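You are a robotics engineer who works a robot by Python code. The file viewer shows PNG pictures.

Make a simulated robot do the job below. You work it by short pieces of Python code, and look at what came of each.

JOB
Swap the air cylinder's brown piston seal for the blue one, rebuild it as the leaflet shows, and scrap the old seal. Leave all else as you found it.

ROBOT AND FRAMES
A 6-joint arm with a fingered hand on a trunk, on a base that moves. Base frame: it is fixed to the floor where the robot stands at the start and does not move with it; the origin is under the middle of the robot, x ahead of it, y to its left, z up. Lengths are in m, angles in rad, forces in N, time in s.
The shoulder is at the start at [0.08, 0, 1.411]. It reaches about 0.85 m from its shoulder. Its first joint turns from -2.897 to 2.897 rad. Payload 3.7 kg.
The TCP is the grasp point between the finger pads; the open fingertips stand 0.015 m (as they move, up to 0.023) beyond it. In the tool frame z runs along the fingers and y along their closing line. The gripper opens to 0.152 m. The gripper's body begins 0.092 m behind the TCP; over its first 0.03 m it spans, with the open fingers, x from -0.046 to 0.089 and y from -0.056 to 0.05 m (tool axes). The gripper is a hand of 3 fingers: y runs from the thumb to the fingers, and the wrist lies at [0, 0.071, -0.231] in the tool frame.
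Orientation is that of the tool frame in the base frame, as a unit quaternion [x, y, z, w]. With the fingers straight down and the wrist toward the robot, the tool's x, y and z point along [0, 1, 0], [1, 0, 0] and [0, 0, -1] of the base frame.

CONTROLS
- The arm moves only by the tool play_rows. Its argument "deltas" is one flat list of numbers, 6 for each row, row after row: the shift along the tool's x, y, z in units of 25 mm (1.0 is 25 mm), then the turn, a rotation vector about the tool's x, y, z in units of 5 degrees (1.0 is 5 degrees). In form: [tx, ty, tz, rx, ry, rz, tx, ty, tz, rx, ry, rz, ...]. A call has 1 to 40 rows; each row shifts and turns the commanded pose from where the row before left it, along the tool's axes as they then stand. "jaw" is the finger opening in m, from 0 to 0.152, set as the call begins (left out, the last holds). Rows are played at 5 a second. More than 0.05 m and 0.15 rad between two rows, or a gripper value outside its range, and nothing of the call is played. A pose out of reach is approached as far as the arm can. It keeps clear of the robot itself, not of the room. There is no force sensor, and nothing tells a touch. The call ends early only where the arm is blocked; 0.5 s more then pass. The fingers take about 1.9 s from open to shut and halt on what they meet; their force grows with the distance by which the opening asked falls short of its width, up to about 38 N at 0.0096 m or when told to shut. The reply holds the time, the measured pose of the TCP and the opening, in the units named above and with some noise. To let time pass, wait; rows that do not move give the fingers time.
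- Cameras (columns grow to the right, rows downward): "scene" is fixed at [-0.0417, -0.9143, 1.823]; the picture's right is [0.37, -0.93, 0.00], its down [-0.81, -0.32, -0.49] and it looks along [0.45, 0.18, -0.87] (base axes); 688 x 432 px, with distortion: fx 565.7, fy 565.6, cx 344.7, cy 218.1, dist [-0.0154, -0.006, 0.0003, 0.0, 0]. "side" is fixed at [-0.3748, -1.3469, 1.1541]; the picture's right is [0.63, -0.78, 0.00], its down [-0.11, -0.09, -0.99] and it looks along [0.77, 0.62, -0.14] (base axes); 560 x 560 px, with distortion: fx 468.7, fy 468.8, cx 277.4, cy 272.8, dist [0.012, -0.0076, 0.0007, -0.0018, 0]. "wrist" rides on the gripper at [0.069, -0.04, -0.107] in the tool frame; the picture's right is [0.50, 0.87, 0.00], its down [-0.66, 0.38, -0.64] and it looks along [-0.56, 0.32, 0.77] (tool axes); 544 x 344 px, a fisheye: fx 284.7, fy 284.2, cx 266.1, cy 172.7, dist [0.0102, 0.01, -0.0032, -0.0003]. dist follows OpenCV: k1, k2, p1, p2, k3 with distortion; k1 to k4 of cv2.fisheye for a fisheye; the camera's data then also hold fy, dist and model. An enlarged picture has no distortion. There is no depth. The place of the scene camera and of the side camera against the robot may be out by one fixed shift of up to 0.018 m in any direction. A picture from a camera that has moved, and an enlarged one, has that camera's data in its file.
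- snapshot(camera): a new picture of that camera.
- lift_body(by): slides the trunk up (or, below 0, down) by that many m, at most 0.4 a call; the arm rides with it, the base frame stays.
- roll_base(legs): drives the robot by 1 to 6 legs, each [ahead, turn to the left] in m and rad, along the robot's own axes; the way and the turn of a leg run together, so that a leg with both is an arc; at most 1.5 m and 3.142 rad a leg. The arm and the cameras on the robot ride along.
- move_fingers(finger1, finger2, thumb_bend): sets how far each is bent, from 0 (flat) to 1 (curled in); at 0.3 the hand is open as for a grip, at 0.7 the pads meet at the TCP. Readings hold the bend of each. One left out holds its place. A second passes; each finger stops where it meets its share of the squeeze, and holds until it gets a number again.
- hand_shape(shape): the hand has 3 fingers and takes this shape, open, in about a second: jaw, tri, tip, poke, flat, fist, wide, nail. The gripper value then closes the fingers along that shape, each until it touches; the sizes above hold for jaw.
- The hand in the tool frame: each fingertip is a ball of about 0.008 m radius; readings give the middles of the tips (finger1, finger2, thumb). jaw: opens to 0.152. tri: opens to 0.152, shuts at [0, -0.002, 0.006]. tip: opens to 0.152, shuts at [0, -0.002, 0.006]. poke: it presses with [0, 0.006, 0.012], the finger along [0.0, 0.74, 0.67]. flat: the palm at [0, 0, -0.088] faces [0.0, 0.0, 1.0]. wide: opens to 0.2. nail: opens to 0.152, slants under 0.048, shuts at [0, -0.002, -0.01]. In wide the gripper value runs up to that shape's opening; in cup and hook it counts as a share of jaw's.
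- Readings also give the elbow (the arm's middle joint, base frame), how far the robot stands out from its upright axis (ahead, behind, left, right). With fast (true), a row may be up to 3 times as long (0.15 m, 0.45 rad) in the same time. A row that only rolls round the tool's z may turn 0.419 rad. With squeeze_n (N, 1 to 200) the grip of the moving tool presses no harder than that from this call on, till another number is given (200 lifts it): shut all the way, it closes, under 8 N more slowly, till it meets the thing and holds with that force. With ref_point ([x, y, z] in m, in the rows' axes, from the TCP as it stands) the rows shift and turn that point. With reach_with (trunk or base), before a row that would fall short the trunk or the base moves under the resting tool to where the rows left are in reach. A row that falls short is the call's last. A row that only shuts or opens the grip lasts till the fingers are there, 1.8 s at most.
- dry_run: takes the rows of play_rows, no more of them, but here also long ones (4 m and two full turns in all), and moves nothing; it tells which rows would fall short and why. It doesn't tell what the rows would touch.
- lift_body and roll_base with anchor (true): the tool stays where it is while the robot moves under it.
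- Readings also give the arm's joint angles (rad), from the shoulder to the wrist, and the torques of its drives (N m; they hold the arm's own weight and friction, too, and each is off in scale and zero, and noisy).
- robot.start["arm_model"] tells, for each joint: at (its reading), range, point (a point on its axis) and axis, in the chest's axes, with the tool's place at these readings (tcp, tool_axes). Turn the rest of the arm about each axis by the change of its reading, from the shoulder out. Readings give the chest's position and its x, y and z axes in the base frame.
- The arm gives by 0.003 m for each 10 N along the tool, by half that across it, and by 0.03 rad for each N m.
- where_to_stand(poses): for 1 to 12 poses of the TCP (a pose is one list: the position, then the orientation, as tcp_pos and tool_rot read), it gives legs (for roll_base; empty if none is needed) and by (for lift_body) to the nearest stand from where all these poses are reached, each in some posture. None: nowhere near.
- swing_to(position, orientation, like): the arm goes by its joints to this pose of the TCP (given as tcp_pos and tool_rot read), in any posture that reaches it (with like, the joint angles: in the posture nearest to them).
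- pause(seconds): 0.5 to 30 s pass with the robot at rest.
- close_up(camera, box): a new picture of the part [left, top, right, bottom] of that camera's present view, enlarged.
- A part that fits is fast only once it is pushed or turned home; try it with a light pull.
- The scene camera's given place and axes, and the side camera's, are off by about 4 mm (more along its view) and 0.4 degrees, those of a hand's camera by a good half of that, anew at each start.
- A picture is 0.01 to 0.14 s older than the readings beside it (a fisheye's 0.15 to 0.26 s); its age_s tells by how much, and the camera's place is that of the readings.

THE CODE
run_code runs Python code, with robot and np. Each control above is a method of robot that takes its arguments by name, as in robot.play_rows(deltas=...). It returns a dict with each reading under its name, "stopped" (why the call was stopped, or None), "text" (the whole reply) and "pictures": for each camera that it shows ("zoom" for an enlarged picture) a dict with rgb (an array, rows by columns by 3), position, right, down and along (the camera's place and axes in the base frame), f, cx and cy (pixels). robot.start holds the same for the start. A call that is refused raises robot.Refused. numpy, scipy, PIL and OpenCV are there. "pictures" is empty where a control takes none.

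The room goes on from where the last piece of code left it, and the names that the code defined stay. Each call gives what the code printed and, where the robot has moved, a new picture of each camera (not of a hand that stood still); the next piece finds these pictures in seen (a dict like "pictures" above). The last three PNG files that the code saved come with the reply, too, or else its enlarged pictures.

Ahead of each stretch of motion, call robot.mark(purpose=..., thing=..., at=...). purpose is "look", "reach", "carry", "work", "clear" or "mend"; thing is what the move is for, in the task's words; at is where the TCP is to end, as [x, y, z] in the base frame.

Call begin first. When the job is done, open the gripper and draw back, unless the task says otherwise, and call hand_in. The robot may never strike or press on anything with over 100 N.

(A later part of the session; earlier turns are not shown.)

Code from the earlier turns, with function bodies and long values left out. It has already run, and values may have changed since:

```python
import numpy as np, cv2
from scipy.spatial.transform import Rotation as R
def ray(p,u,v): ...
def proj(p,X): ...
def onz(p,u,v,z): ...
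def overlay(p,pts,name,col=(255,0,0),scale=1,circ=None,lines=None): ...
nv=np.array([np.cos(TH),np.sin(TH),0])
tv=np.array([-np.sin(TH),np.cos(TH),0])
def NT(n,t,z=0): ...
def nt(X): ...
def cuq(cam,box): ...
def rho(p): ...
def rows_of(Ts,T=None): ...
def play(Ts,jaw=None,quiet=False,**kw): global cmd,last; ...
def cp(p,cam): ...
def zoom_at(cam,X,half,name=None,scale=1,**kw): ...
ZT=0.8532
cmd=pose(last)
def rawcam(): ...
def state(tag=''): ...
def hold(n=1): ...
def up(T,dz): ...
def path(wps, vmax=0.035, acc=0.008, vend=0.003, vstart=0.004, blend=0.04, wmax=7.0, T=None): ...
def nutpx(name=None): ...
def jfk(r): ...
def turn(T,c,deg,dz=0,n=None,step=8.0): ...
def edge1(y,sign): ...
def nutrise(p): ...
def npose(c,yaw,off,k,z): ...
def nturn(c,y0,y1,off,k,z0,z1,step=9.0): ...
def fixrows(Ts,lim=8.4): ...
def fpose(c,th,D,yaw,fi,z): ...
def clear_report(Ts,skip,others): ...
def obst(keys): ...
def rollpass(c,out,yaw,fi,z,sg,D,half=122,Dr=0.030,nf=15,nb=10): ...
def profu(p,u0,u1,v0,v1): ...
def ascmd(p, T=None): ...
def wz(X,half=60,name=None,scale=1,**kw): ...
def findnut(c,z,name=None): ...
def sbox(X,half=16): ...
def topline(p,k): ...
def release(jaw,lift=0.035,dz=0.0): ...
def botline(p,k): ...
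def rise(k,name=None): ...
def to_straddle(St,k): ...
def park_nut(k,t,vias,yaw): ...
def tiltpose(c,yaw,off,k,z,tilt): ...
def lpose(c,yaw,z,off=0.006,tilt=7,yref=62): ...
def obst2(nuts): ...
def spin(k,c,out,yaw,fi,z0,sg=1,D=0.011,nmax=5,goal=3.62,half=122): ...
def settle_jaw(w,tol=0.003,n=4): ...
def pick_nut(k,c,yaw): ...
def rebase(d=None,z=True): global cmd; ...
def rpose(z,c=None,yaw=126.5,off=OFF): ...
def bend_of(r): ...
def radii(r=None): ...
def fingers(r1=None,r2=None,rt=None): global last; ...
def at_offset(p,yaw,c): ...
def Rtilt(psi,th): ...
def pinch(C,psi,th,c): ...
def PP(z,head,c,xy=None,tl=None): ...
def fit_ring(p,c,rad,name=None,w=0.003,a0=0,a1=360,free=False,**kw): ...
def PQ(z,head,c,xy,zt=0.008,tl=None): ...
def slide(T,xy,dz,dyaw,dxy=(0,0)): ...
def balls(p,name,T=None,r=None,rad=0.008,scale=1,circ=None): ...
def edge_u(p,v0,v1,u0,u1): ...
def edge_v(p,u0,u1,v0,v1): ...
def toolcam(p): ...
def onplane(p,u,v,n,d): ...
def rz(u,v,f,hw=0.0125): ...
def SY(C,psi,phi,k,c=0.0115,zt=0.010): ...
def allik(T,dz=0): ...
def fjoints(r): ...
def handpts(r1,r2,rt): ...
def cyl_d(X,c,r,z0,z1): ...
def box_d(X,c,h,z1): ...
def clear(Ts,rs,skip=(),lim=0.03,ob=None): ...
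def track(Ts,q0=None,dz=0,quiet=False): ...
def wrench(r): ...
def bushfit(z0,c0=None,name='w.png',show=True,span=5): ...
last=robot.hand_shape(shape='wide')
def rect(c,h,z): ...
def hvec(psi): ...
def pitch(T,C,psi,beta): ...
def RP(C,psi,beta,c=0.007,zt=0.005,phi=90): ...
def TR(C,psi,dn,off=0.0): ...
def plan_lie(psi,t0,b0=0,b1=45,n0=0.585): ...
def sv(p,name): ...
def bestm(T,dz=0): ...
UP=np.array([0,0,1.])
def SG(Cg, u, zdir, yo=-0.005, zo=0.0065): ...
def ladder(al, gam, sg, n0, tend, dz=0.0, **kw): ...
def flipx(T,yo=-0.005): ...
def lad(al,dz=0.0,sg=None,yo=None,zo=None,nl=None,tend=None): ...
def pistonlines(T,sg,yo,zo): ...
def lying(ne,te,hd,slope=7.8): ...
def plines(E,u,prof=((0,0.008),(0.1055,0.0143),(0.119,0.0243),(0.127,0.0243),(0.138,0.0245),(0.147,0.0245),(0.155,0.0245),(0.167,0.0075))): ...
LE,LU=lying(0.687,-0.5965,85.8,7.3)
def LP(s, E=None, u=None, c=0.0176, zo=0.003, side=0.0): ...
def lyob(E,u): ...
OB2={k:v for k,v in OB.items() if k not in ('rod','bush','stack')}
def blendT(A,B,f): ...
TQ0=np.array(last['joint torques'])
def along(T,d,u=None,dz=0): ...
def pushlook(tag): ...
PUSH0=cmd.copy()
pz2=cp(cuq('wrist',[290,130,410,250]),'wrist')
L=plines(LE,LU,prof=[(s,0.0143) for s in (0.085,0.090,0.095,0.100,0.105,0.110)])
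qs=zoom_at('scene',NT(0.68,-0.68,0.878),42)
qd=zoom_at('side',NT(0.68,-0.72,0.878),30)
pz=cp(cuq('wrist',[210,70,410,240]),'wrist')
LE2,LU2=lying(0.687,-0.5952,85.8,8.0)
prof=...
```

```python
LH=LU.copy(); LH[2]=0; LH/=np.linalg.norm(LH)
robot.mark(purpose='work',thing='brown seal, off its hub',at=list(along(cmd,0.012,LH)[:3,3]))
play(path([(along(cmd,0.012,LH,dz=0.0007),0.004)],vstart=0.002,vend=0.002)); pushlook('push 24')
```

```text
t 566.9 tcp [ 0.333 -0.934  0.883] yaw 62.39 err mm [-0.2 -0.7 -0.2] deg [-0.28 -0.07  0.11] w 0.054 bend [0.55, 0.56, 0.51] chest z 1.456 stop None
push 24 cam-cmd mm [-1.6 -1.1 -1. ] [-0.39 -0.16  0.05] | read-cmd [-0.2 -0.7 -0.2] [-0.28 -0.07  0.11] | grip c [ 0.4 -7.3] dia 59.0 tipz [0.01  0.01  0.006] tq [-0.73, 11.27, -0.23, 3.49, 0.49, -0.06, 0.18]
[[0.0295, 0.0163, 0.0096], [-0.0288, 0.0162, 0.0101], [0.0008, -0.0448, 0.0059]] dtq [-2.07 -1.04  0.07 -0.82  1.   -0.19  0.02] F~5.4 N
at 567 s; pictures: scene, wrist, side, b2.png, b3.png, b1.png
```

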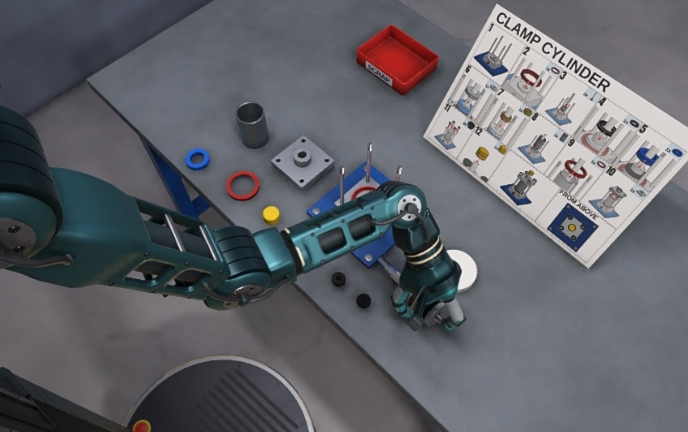

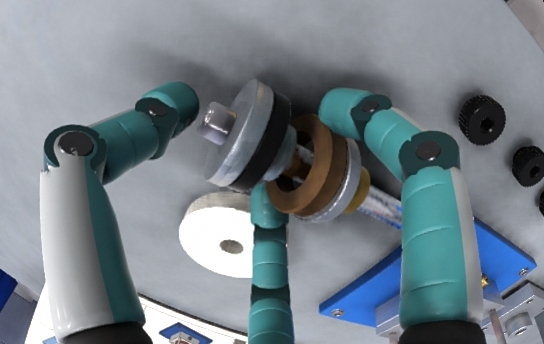

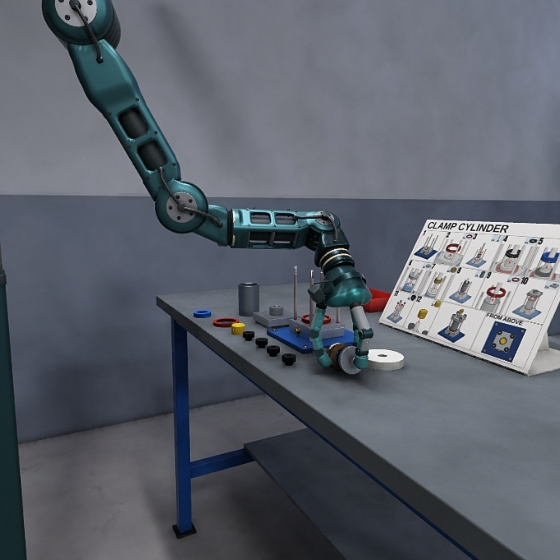

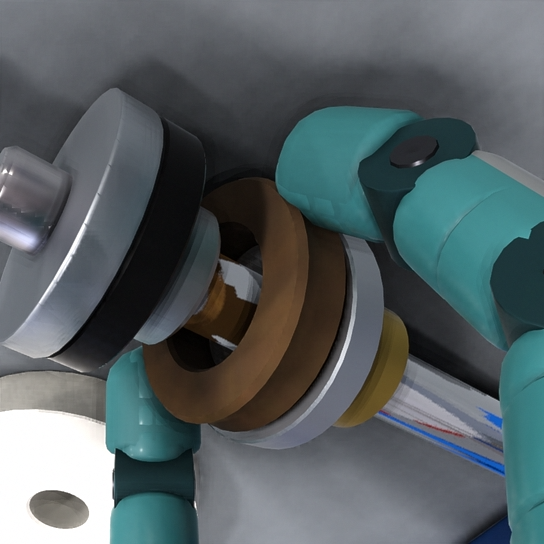

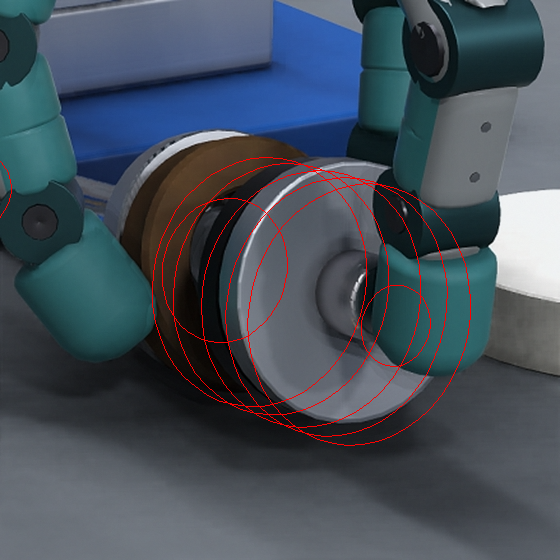

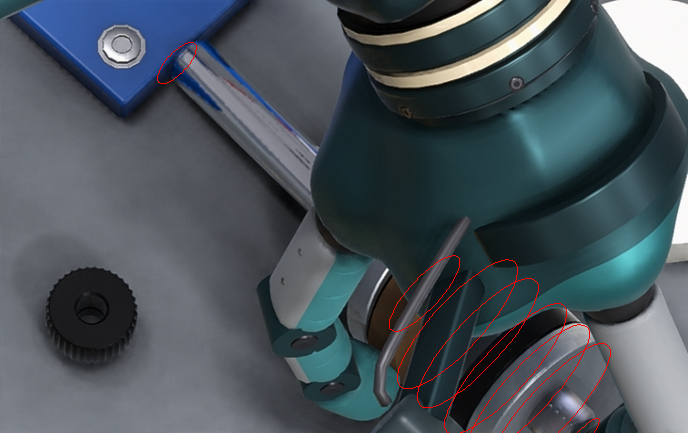

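```python
robot.mark(purpose='clear',thing='brown seal on the lying piston',at=list(up(cmd,0.036)[:3,3]))
play(hold(2)+path([(along(cmd,-0.002,LH,dz=0.016),0.008)],vstart=0.003,vend=0.008),jaw=0.074); state('let go')
pr=ascmd(rawcam()); sv(pr,'b1.png')
qd=zoom_at('side',NT(0.68,-0.70,0.878),36,'b3.png'); qs=zoom_at('scene',NT(0.68,-0.67,0.878),40,'b2.png')
```

```text
t 568.3 tcp [ 0.331 -0.933  0.898] yaw 62.28 err mm [-1.   1.8 -1.3] deg [-0.05 -0.13 -0.  ] w 0.081 bend [0.5, 0.5, 0.47] chest z 1.4551 stop None
let go cam-cmd mm [-2.1  2.7 -2.2] [-0.14 -0.11  0.02] | read-cmd [-1.   1.8 -1.3] [-0.05 -0.13 -0.  ] | grip c [-0.4 -3.7] dia 80.3 tipz [0.007 0.007 0.006] tq [0.78, 13.92, -0.67, 4.23, -0.66, 0.13, 0.15]
at 568 s; pictures: scene, wrist, side, b1.png, b3.png, b2.png
```

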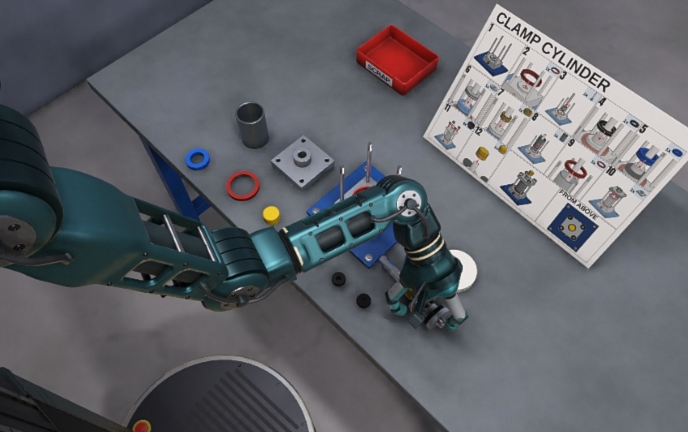

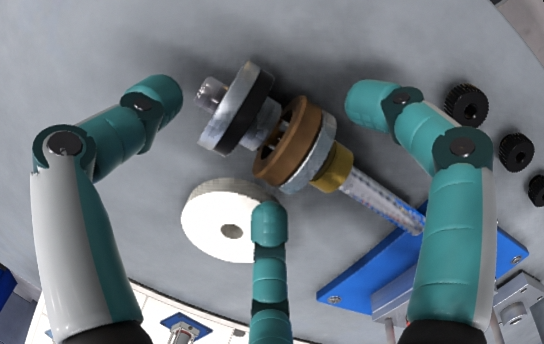

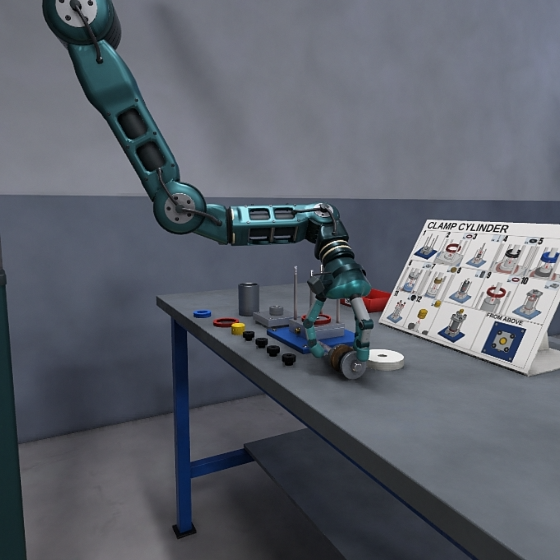

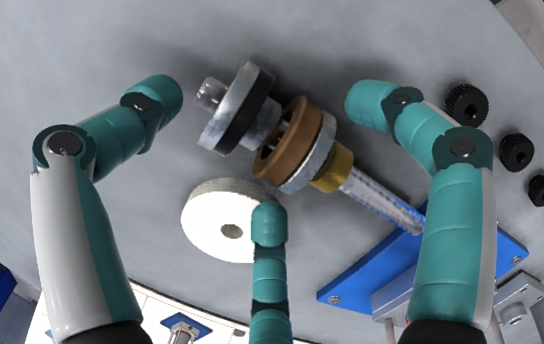

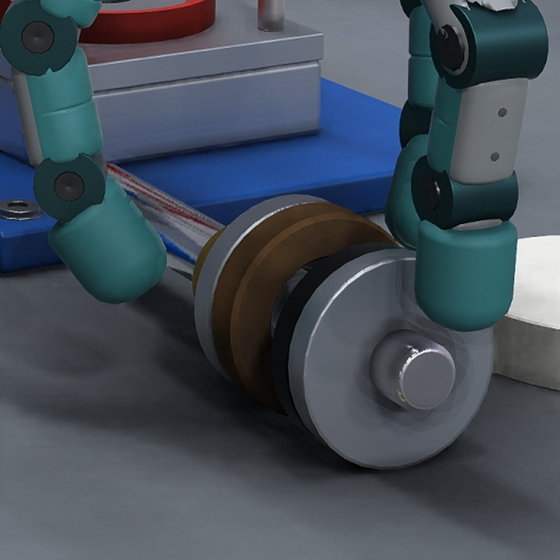

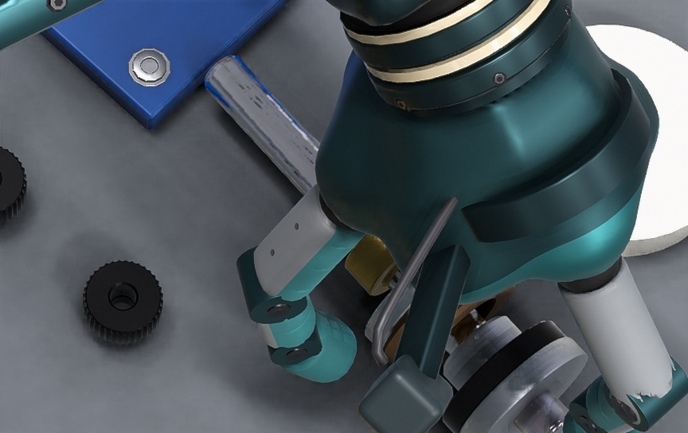

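```python
qs=zoom_at('scene',NT(0.68,-0.685,0.878),46); 
E_=onz(qs,*proj(qs,onz(cp(zoom_at('scene',NT(0.68,-0.67,0.878),40),'scene') if False else zoom_at('scene',NT(0.68,-0.67,0.878),40),221,69,0.8775))[0],0.8775); print('end',np.round(nt(E_),4))
o,d=ray(qd,427,380); S_=o+d*(0.8777-o[2])/d[2]; print('stub by side (z fixed)',np.round(nt(S_),4))
def level(ne,te,hd,z=0.8775,slope=0.0):
    a=np.radians(hd); s=np.radians(slope); hh=np.cos(a)*nv+np.sin(a)*tv
    return NT(ne,te,z),np.cos(s)*hh-np.sin(s)*UP
LE,LU=level(0.686,-0.597,86.0)
prof=((0,0.008),(0.073,0.0143),(0.0864,0.0143),(0.094,0.0243),(0.102,0.0243),(0.114,0.0255),(0.138,0.0245),(0.147,0.0245),(0.155,0.0245),(0.167,0.0075))
pz=cp(cuq('wrist',[185,40,435,260]),'wrist')
overlay(pz,None,'b1.png',lines=plines(LE,LU,prof),scale=2); overlay(qs,None,'b2.png',lines=plines(LE,LU,prof)); overlay(qd,None,'b3.png',lines=plines(LE,LU,prof))
```

```text
end [ 0.69  -0.603  0.877]
stub by side (z fixed) [ 0.671 -0.768  0.878]
at 568 s; pictures: b1.png, b2.png, b3.png
```

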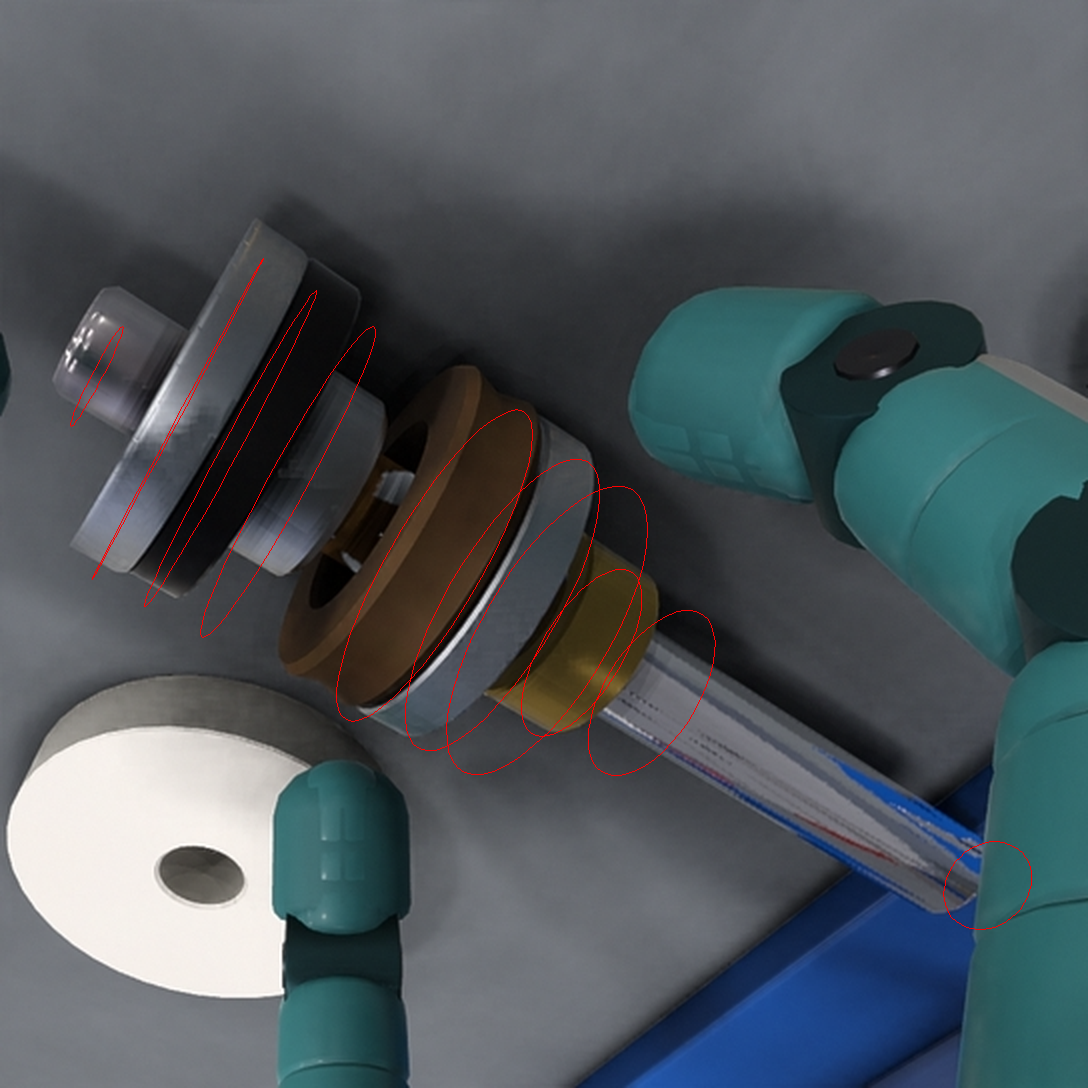

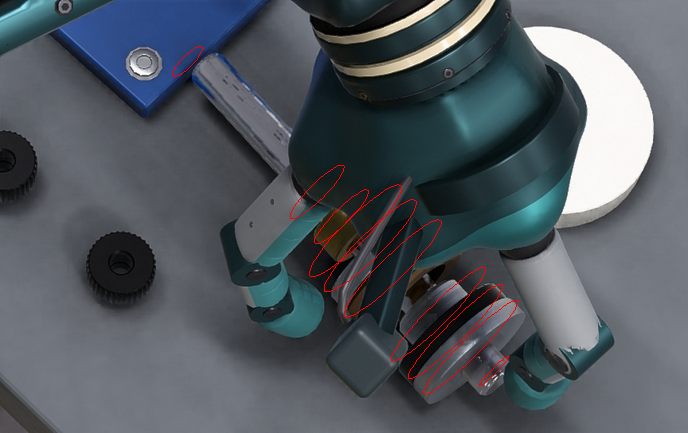

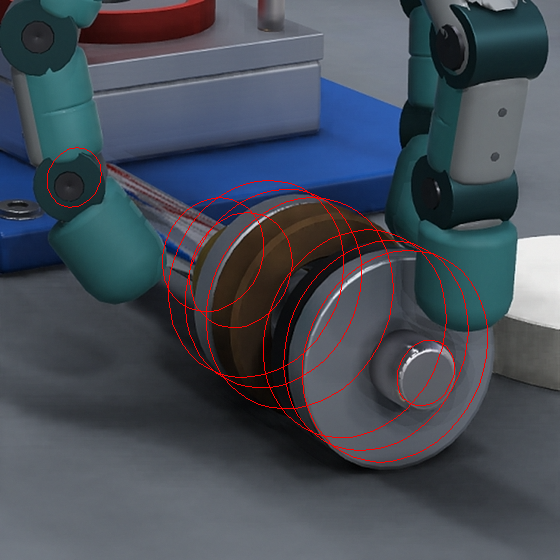

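```python
LE,LU=level(0.690,-0.603,83.5)
prof=((0,0.008),(0.078,0.0143),(0.0914,0.0143),(0.096,0.0243),(0.104,0.0243),(0.116,0.0255),(0.138,0.0245),(0.147,0.0245),(0.155,0.0245),(0.167,0.0075))
overlay(ascmd(pz),None,'b1.png',lines=plines(LE,LU,prof),scale=2); overlay(qs,None,'b2.png',lines=plines(LE,LU,prof)); overlay(qd,None,'b3.png',lines=plines(LE,LU,prof))
def lyob2(E,u,segs):
    def f(X):
        d=X-E; s=-(d@u); r=np.linalg.norm(d+s[:,None]*u,axis=1); out=[]
        for s0,s1,rr in segs:
            a=np.maximum(s0-s,s-s1); b=r-rr
            out.append(np.where((a>0)&(b>0),np.hypot(a,b),np.maximum(a,b)))
        return np.min(out,axis=0)
    return f
OB2['piston']=lyob2(LE,LU,((0.078,0.092,0.0143),(0.096,0.116,0.0255),(0.138,0.155,0.0245),(0.155,0.167,0.008))); OB2['prod']=lyob2(LE,LU,((0,0.167,0.008),))
def lad2(al,gam,sg,g0,dz=0.0,yo=-0.0045,zo=0.003,E0=None,h=None):
    E0=LE if E0 is None else E0; h=LU if h is None else h; m=np.cross(h,UP)
    a=np.radians(al); u=np.sin(a)*h+np.cos(a)*UP; w=np.cos(a)*h-np.sin(a)*UP
    F0=E0-0.155*h; F0[2]=ZT; F0=F0-0.0245*np.radians(g0-gam)*m
    E=F0+0.155*u-0.0245*w; low=min((E-s*u+r*w)[2] for s,r in ((0.155,0.0245),(0.167,0.00675))); E[2]+=ZT-low+dz
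    g=np.radians(gam); return SG(E-sg*u,u,np.cos(g)*m+np.sin(g)*w,yo=yo,zo=zo),E,u
for dz in (0,0.02):
    for al in (90,80,70,60,45,30):
        print(dz,al,' '.join('%5.2f'%bestm(lad2(al,g,0.038,g)[0],dz)[0] for g in (-10,0,10,20,30,40,50,60,65,70,75,80,85,90)))
```

```text
0 90  0.82  1.01  0.98  1.00  0.83  0.57  0.35  0.17  0.10  0.05  0.00 -0.02 -0.02  0.05
0 80  1.01  1.00  0.99  0.91  0.66  0.43  0.23  0.07  0.01 -0.04 -0.07 -0.09 -0.08 -0.02
0 70  1.04  1.01  0.94  0.72  0.50  0.30  0.12 -0.01 -0.06 -0.10 -0.13 -0.13 -0.10 -9.00
0 60  1.04  0.96  0.76  0.55  0.36  0.18  0.04 -0.07 -0.11 -0.13 -0.14 -0.11 -9.00 -9.00
0 45  0.91  0.72  0.53  0.35  0.19  0.06 -0.04 -0.08 -0.07  0.08 -9.00 -9.00 -9.00 -9.00
0 30  0.72  0.53  0.36  0.21  0.09  0.03 -9.00 -9.00 -9.00 -9.00 -9.00 -9.00 -9.00 -9.00
0.02 90  0.54  1.02  1.01  1.02  0.90  0.65  0.43  0.25  0.18  0.13  0.09  0.07  0.09 -9.00
0.02 80  0.83  1.04  1.02  0.98  0.74  0.51  0.31  0.15  0.09  0.04  0.01 -0.00  0.03 -9.00
0.02 70  0.96  1.05  1.00  0.79  0.57  0.37  0.20  0.06  0.01 -0.02 -0.04 -0.03  0.03 -9.00
0.02 60  1.03  1.00  0.81  0.61  0.42  0.25  0.11  0.00 -0.03 -0.05 -0.04  0.04 -9.00 -9.00
0.02 45  0.93  0.76  0.57  0.40  0.25  0.13  0.04  0.02  0.07 -9.00 -9.00 -9.00 -9.00 -9.00
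0.02 30  0.74  0.56  0.40  0.26  0.16  0.15 -9.00 -9.00 -9.00 -9.00 -9.00 -9.00 -9.00 -9.00
at 568 s; pictures: b1.png, b2.png, b3.png
```

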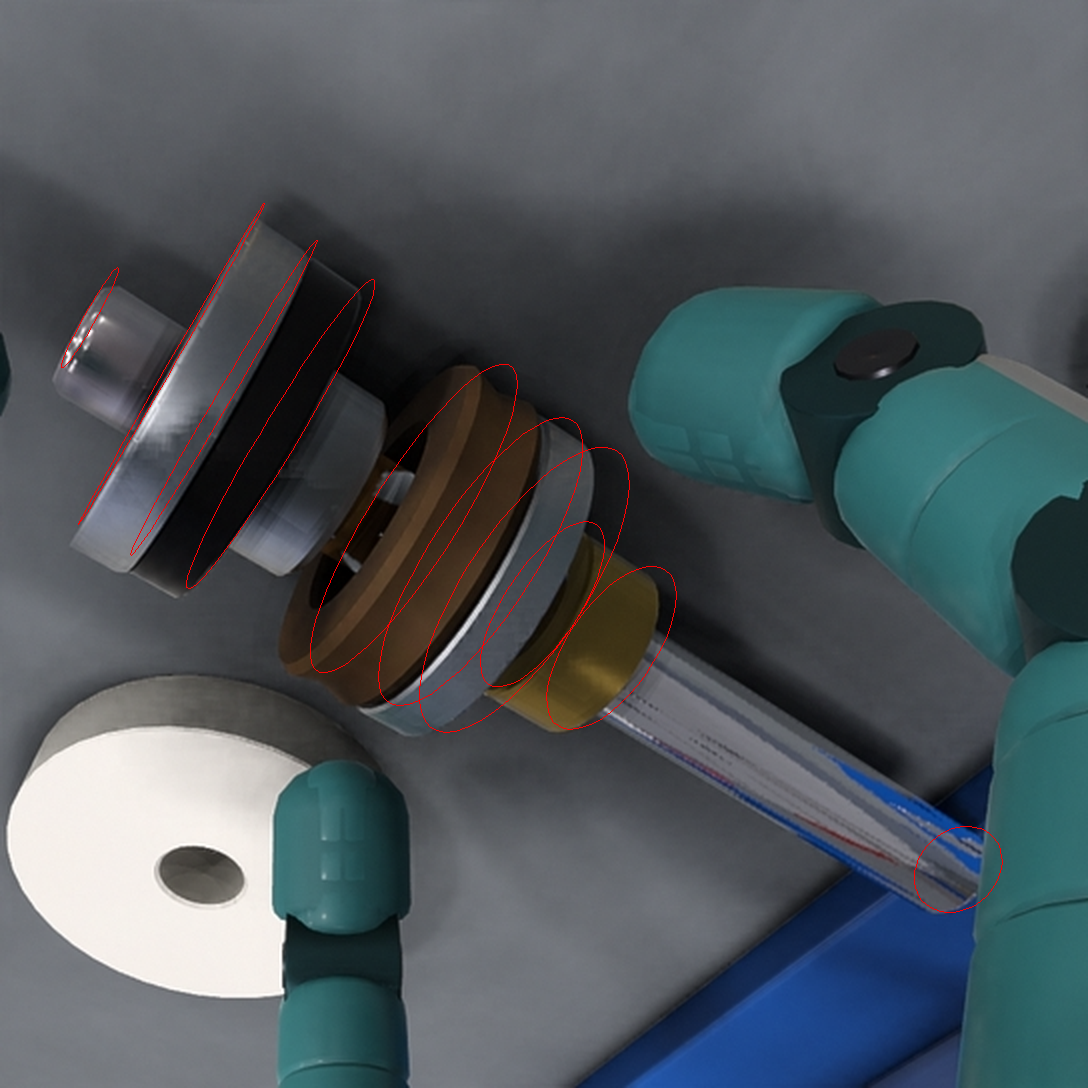

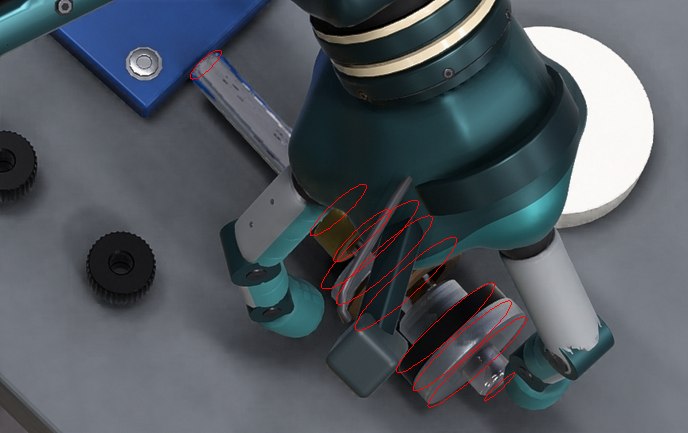

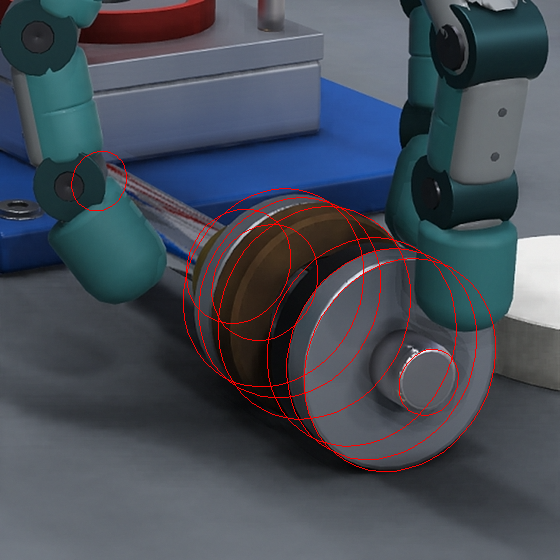

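```python
SG2=0.040; G0=66
Gp=lad2(90,G0,SG2,G0,yo=-0.0050)[0]
Ga=lad2(90,60,SG2,60,yo=-0.009,zo=0.003)[0]; Ga[:3,3]+=0.030*UP-0.008*np.cross(LU,UP)
Gb=lad2(90,G0-1,SG2,G0-1,yo=-0.008,zo=0.011)[0]
W1=up(cmd,0.020); W2=blendT(up(cmd,0.035),up(Ga,0.028),0.5)
TsA=path([W1,W2,Ga],vmax=0.03,wmax=8,acc=0.007,blend=[0.012,0.03],vstart=0.008,vend=0.006)
TsB=path([(Gb,0.010),(Gp,0.005)],T=Ga,vstart=0.005,acc=0.004,blend=0.006,vend=0.002)
print(len(TsA),len(TsB)); track(TsA); track(TsB,track.q)
for i,T in enumerate(TsA): print(i,np.round(nt(T[:3,3]),3),end=' '); clear([T],(0.046,0.046,0.052),lim=0.02,ob=OB2)
for i,T in enumerate(TsB): r=max(0.032,0.046-0.008*i); print(i,np.round(nt(T[:3,3]),3),end=' '); clear([T],(r,r,r),lim=0.02,ob=OB2)
print(robot.dry_run(deltas=rows_of(TsA+TsB))['text'])
```

```text
16 6
rows 16 min margin 0.01 @11 max jump 0.14 min |q6| 1.45 end q [ 0.453  0.195  0.     1.595 -0.049 -1.958 -0.281]
rows 6 min margin 0.05 @0 max jump 0.06 min |q6| 1.92 end q [ 0.433  0.283  0.     1.363 -0.071 -1.916 -0.261]
0 [ 0.678 -0.725  0.911] piston 12.6@0(f1.2)  prod 19.0@0(ft.2)
1 [ 0.678 -0.723  0.92 ] piston 17.7@0(ft.2)
2 [ 0.678 -0.717  0.923] piston 14.8@0(ft.2)
3 [ 0.679 -0.711  0.926] piston 13.4@0(ft.2)
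4 [ 0.679 -0.705  0.929] piston 15.0@0(ft.2)
5 [ 0.68  -0.698  0.932] piston 17.5@0(ft.2)
6 [ 0.68  -0.692  0.935] 
7 [ 0.681 -0.685  0.937] 
8 [ 0.681 -0.679  0.936] 
9 [ 0.682 -0.672  0.932] piston 18.2@0(ft.2)
10 [ 0.682 -0.666  0.928] piston 18.4@0(ft.2)
11 [ 0.683 -0.659  0.925] 
12 [ 0.683 -0.653  0.921] 
13 [ 0.683 -0.648  0.918] 
14 [ 0.684 -0.645  0.916] nutR 17.3@0(ft.2)
15 [ 0.684 -0.643  0.915] nutR 16.1@0(ft.2)
0 [ 0.685 -0.643  0.909] piston 16.5@0(f2.2)  nutR 17.5@0(ft.2)
1 [ 0.686 -0.643  0.902] piston 12.6@0(f2.2)  prod 14.4@0(ft.2)  nutR 16.3@0(ft.1)  table 17.8@0(ft.2)
2 [ 0.687 -0.643  0.895] piston 8.0@0(f2.2)  prod 8.4@0(ft.2)  table 14.0@0(ft.2)  nutR 14.1@0(ft.1)
3 [ 0.688 -0.643  0.89 ] piston 5.9@0(f2.2)  prod 7.9@0(f2.2)  table 9.6@0(ft.2)  nutR 11.5@0(ft.1)
4 [ 0.689 -0.643  0.886] piston 3.9@0(f2.2)  table 5.7@0(ft.2)  prod 6.1@0(f2.2)  nutR 9.4@0(ft.1)
5 [ 0.689 -0.643  0.882] piston 2.8@0(f2.2)  table 2.8@0(ft.2)  prod 5.3@0(f2.2)  nutR 7.6@0(ft.1)  plate 17.9@0(f1.2)
every row is in reach
fingertips at the last pose, as now bent (base frame): [[0.416, -0.841, 0.886], [0.376, -0.91, 0.885], [0.338, -0.842, 0.856]]
at 568 s; pictures: scene, wrist, side
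```

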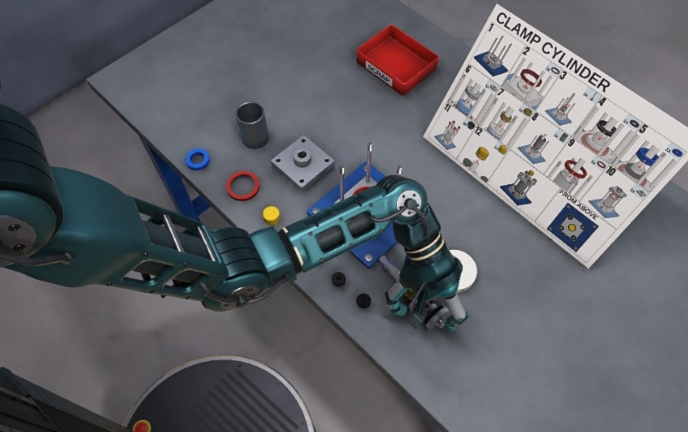

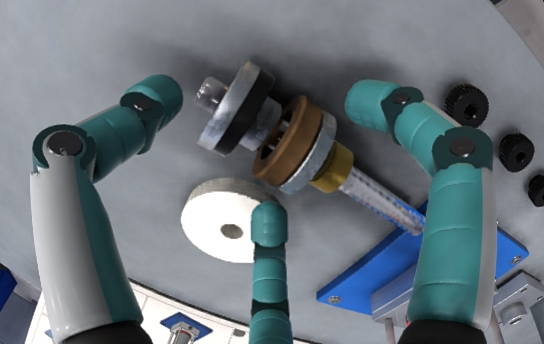

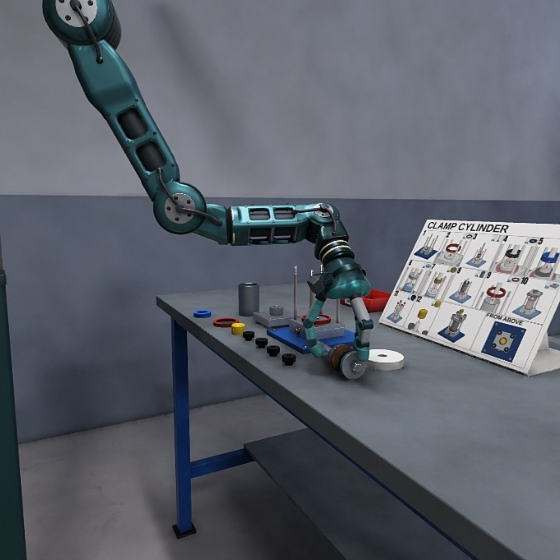

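```python
W2t=W2.copy(); W2t[:3,:3]=R.from_rotvec(-np.radians(7)*LU).as_matrix()@W2[:3,:3]
print((W2[:3,2]@nv),(W2t[:3,2]@nv))
TsA=path([W1,W2t,Ga],vmax=0.03,wmax=8,acc=0.007,blend=[0.012,0.03],vstart=0.008,vend=0.006)
m=track(TsA); clear(TsA,(0.046,0.046,0.052),lim=0.025,ob=OB2)
assert m>0.035
robot.mark(purpose='reach',thing='piston rod',at=list(Gp[:3,3]))
play(TsA); state('above rod'); print(last['fingertips'])
p=ascmd(rawcam()); overlay(p,None,'b1.png',scale=2,lines=plines(LE,LU,prof))
qd=zoom_at('side',NT(0.68,-0.70,0.878),36,'b3.png',lines=plines(LE,LU,prof)); qs=zoom_at('scene',NT(0.68,-0.69,0.878),44,'b2.png',lines=plines(LE,LU,prof))
```

```text
0.2386319892379888 0.3544548675655991
rows 16 min margin 0.04 @13 max jump 0.14 min |q6| 1.45 end q [ 0.453  0.195  0.     1.595 -0.049 -1.958 -0.281]
piston 12.4@3(ft.2)  nutR 16.1@15(ft.2)  prod 19.1@0(ft.2)  table 22.4@15(ft.2)
t 572.1 tcp [ 0.371 -0.862  0.914] yaw -30.10 err mm [ 0.2  0.4 -1.1] deg [-0.13 -0.44 -0.04] w 0.0745 bend [0.51, 0.51, 0.5] chest z 1.4551 stop None
above rod cam-cmd mm [-0.3  0.4 -1.2] [-0.05 -0.27  0.01] | read-cmd [ 0.2  0.4 -1.1] [-0.13 -0.44 -0.04] | grip c [-0.6 -1.2] dia 74.3 tipz [0.006 0.006 0.006] tq [1.45, 10.06, -0.03, 4.49, -0.13, -0.12, 0.05]
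[[0.0378, 0.0225, 0.006], [-0.0385, 0.0233, 0.0064], [-0.0001, -0.0464, 0.0063]]
at 572 s; pictures: scene, wrist, side, b1.png, b3.png, b2.png
```

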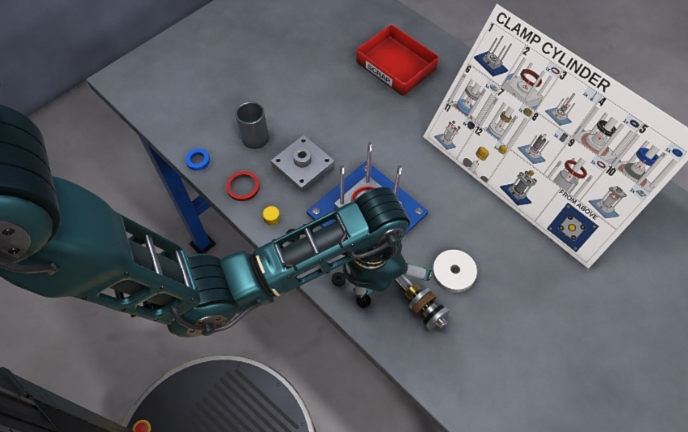

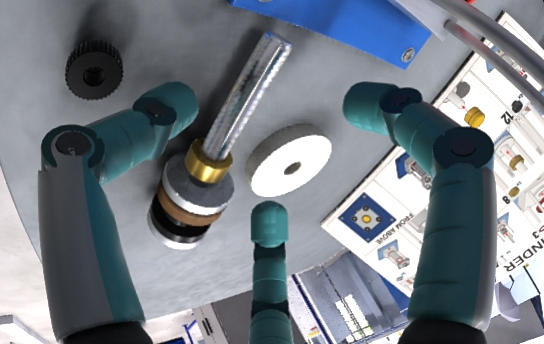

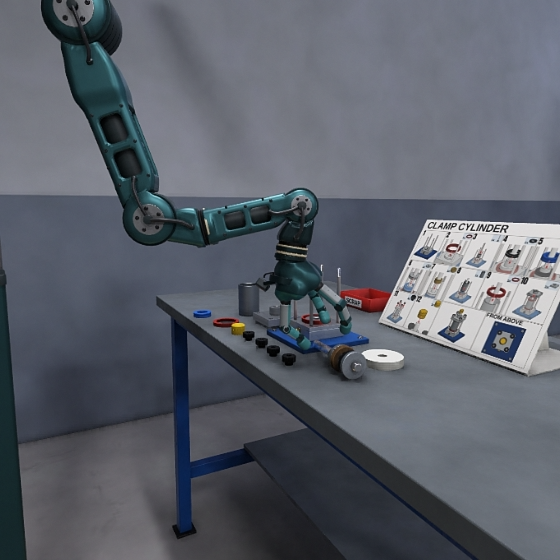

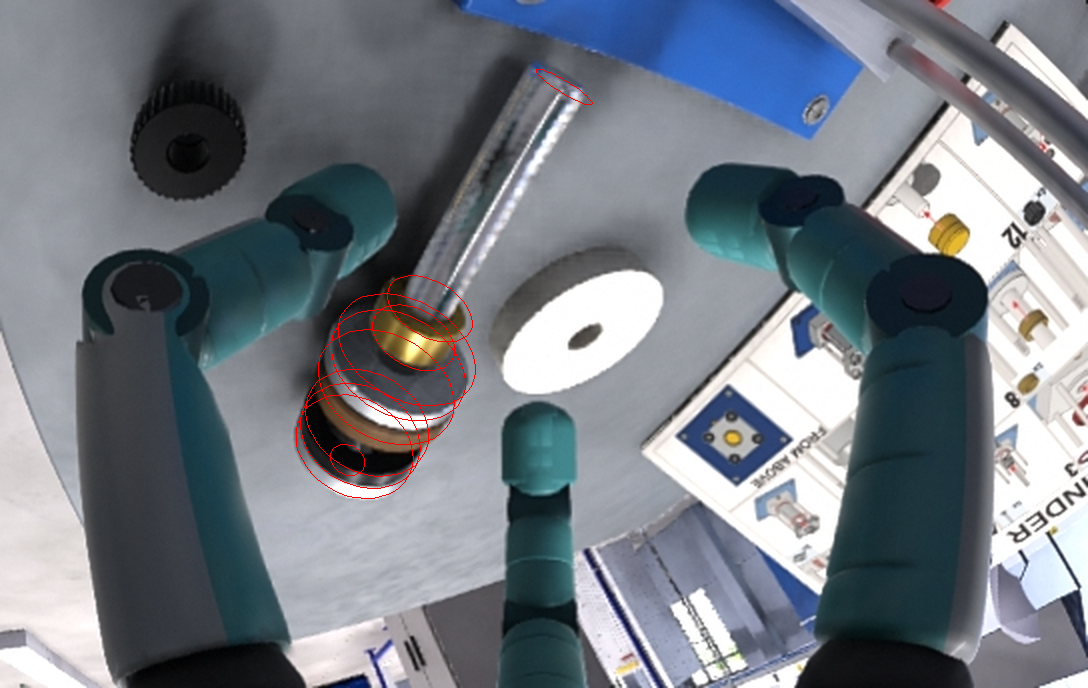

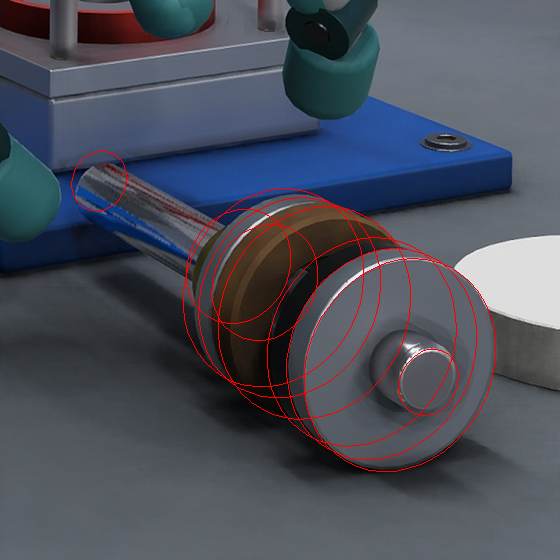

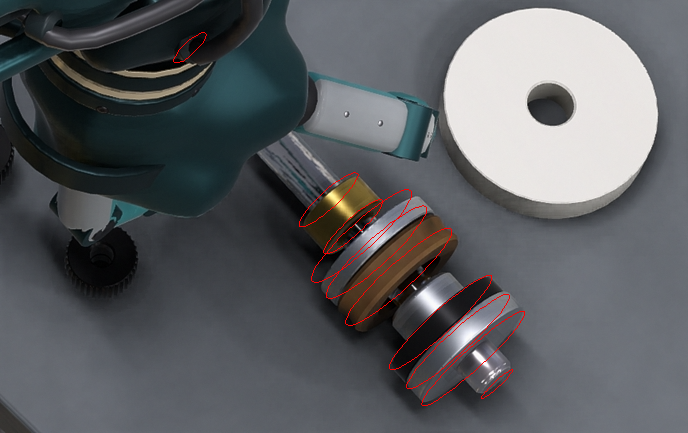

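```python
Gp=lad2(90,G0,SG2,G0,dz=-0.001,yo=-0.0050)[0]
TsB=path([(Gb,0.010),(Gp,0.005)],vstart=0.004,acc=0.004,blend=0.006,vend=0.002)
play(TsB,jaw=0.046); state('round rod'); print(last['fingertips'])
p=ascmd(rawcam()); balls(p,'b1.png',scale=2)
qd=zoom_at('side',NT(0.68,-0.66,0.878),26); balls(qd,'b3.png'); qs=zoom_at('scene',NT(0.68,-0.69,0.878),44,'b2.png',lines=plines(LE,LU,prof))
```

```text
t 573.6 tcp [ 0.374 -0.865  0.881] yaw -30.12 err mm [-1.3 -0.1 -0.9] deg [-0.16 -0.39 -0.09] w 0.0468 bend [0.58, 0.58, 0.58] chest z 1.4551 stop None
round rod cam-cmd mm [-1.1  1.6 -0.8] [-0.04 -0.46 -0.13] | read-cmd [-1.3 -0.1 -0.9] [-0.16 -0.39 -0.09] | grip c [-0.7  0. ] dia 45.1 tipz [0.006 0.006 0.006] tq [0.81, 11.8, -0.13, 4.7, -0.12, -0.14, 0.11]
[[0.0259, 0.0151, 0.0063], [-0.0273, 0.015, 0.0061], [0.0004, -0.0305, 0.0063]]
at 574 s; pictures: scene, wrist, side, b1.png, b3.png, b2.png
```

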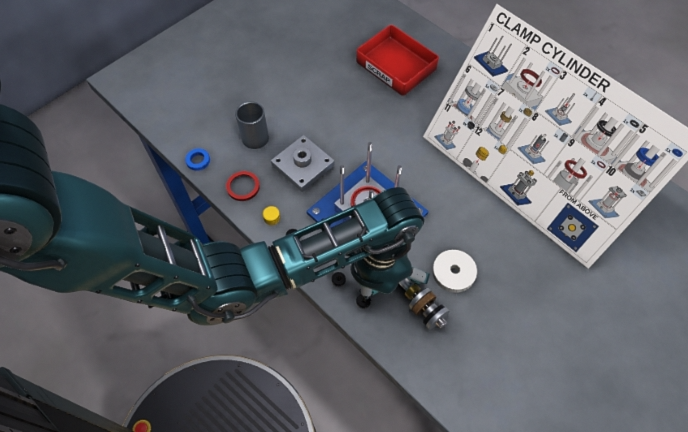

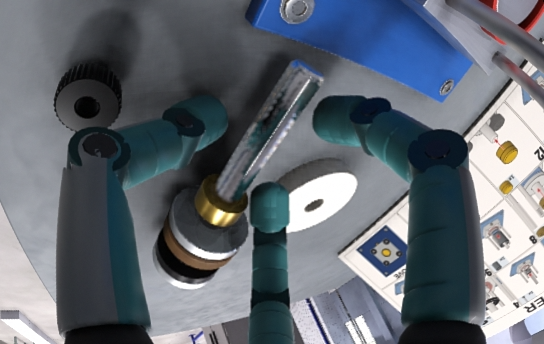

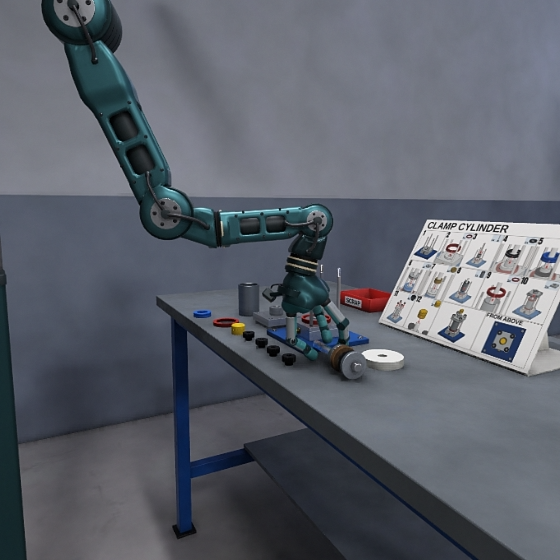

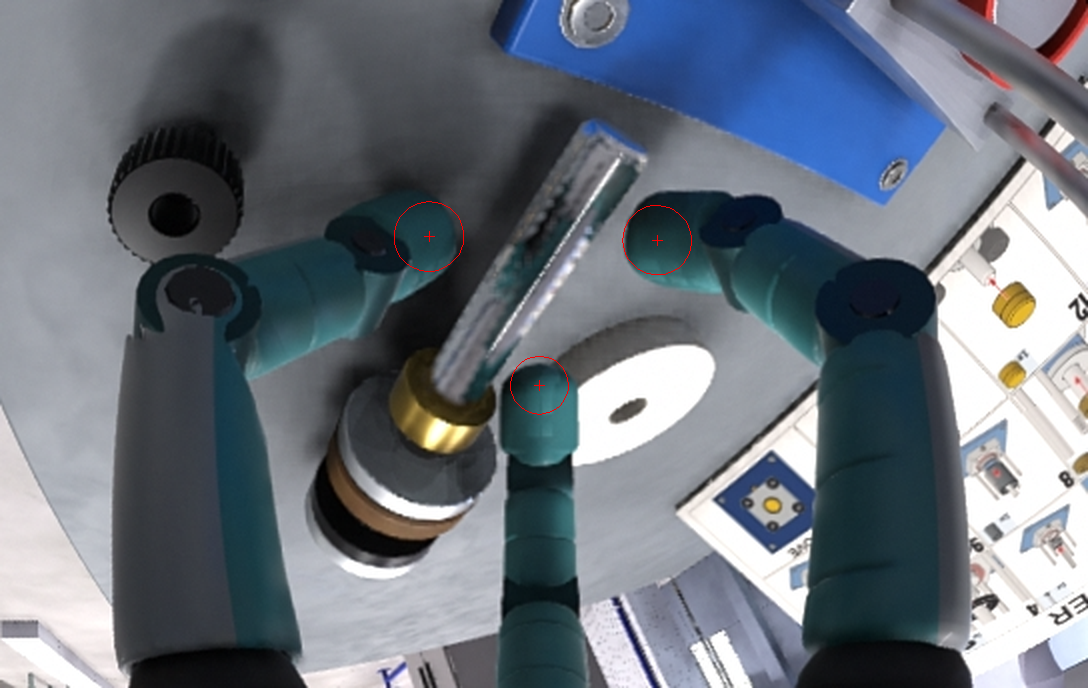

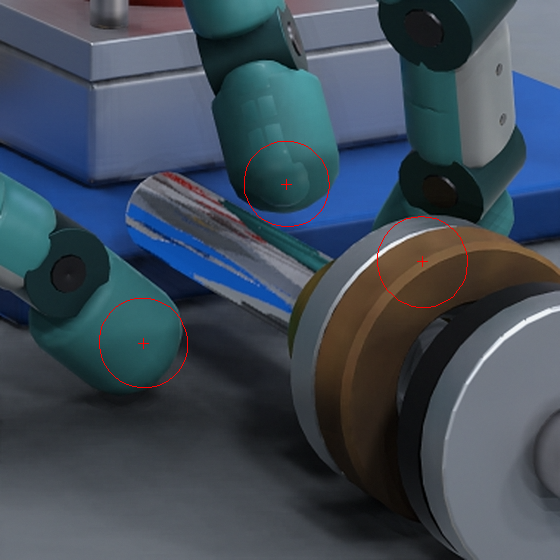

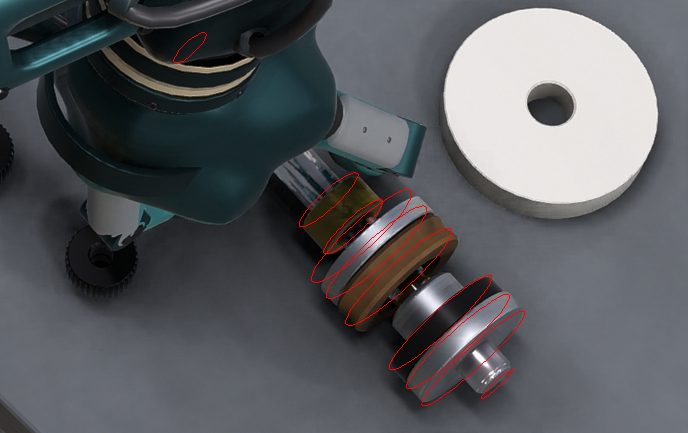

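```python
fingers(r1=0.021,r2=0.021,rt=0.004); play(hold(1),quiet=True); print(last['fingertips']); state('rod gripped')
p=ascmd(rawcam()); balls(p,'b1.png',scale=2)
qd=zoom_at('side',NT(0.68,-0.66,0.878),26); balls(qd,'b3.png'); qs=zoom_at('scene',NT(0.68,-0.69,0.878),44,'b2.png',lines=plines(LE,LU,prof))
```

```text
t 574.8 bend [0.62, 0.62, 0.7] radii [0.024 0.024 0.014] z [0.006 0.006 0.009] None
[[0.0209, 0.0125, 0.0059], [-0.0198, 0.0127, 0.006], [0.0001, -0.014, 0.0095]]
rod gripped cam-cmd mm [-1.9  1.7 -1.9] [ 0.04 -0.24 -0.26] | read-cmd [-1.3  0.5  0.3] [-0.06 -0.33 -0.08] | grip c [0.5 7.1] dia 26.2 tipz [0.006 0.006 0.009] tq [0.49, 12.59, 0.02, 4.82, -0.08, 0.07, 0.08]
at 575 s; pictures: scene, wrist, side, b1.png, b3.png, b2.png
```

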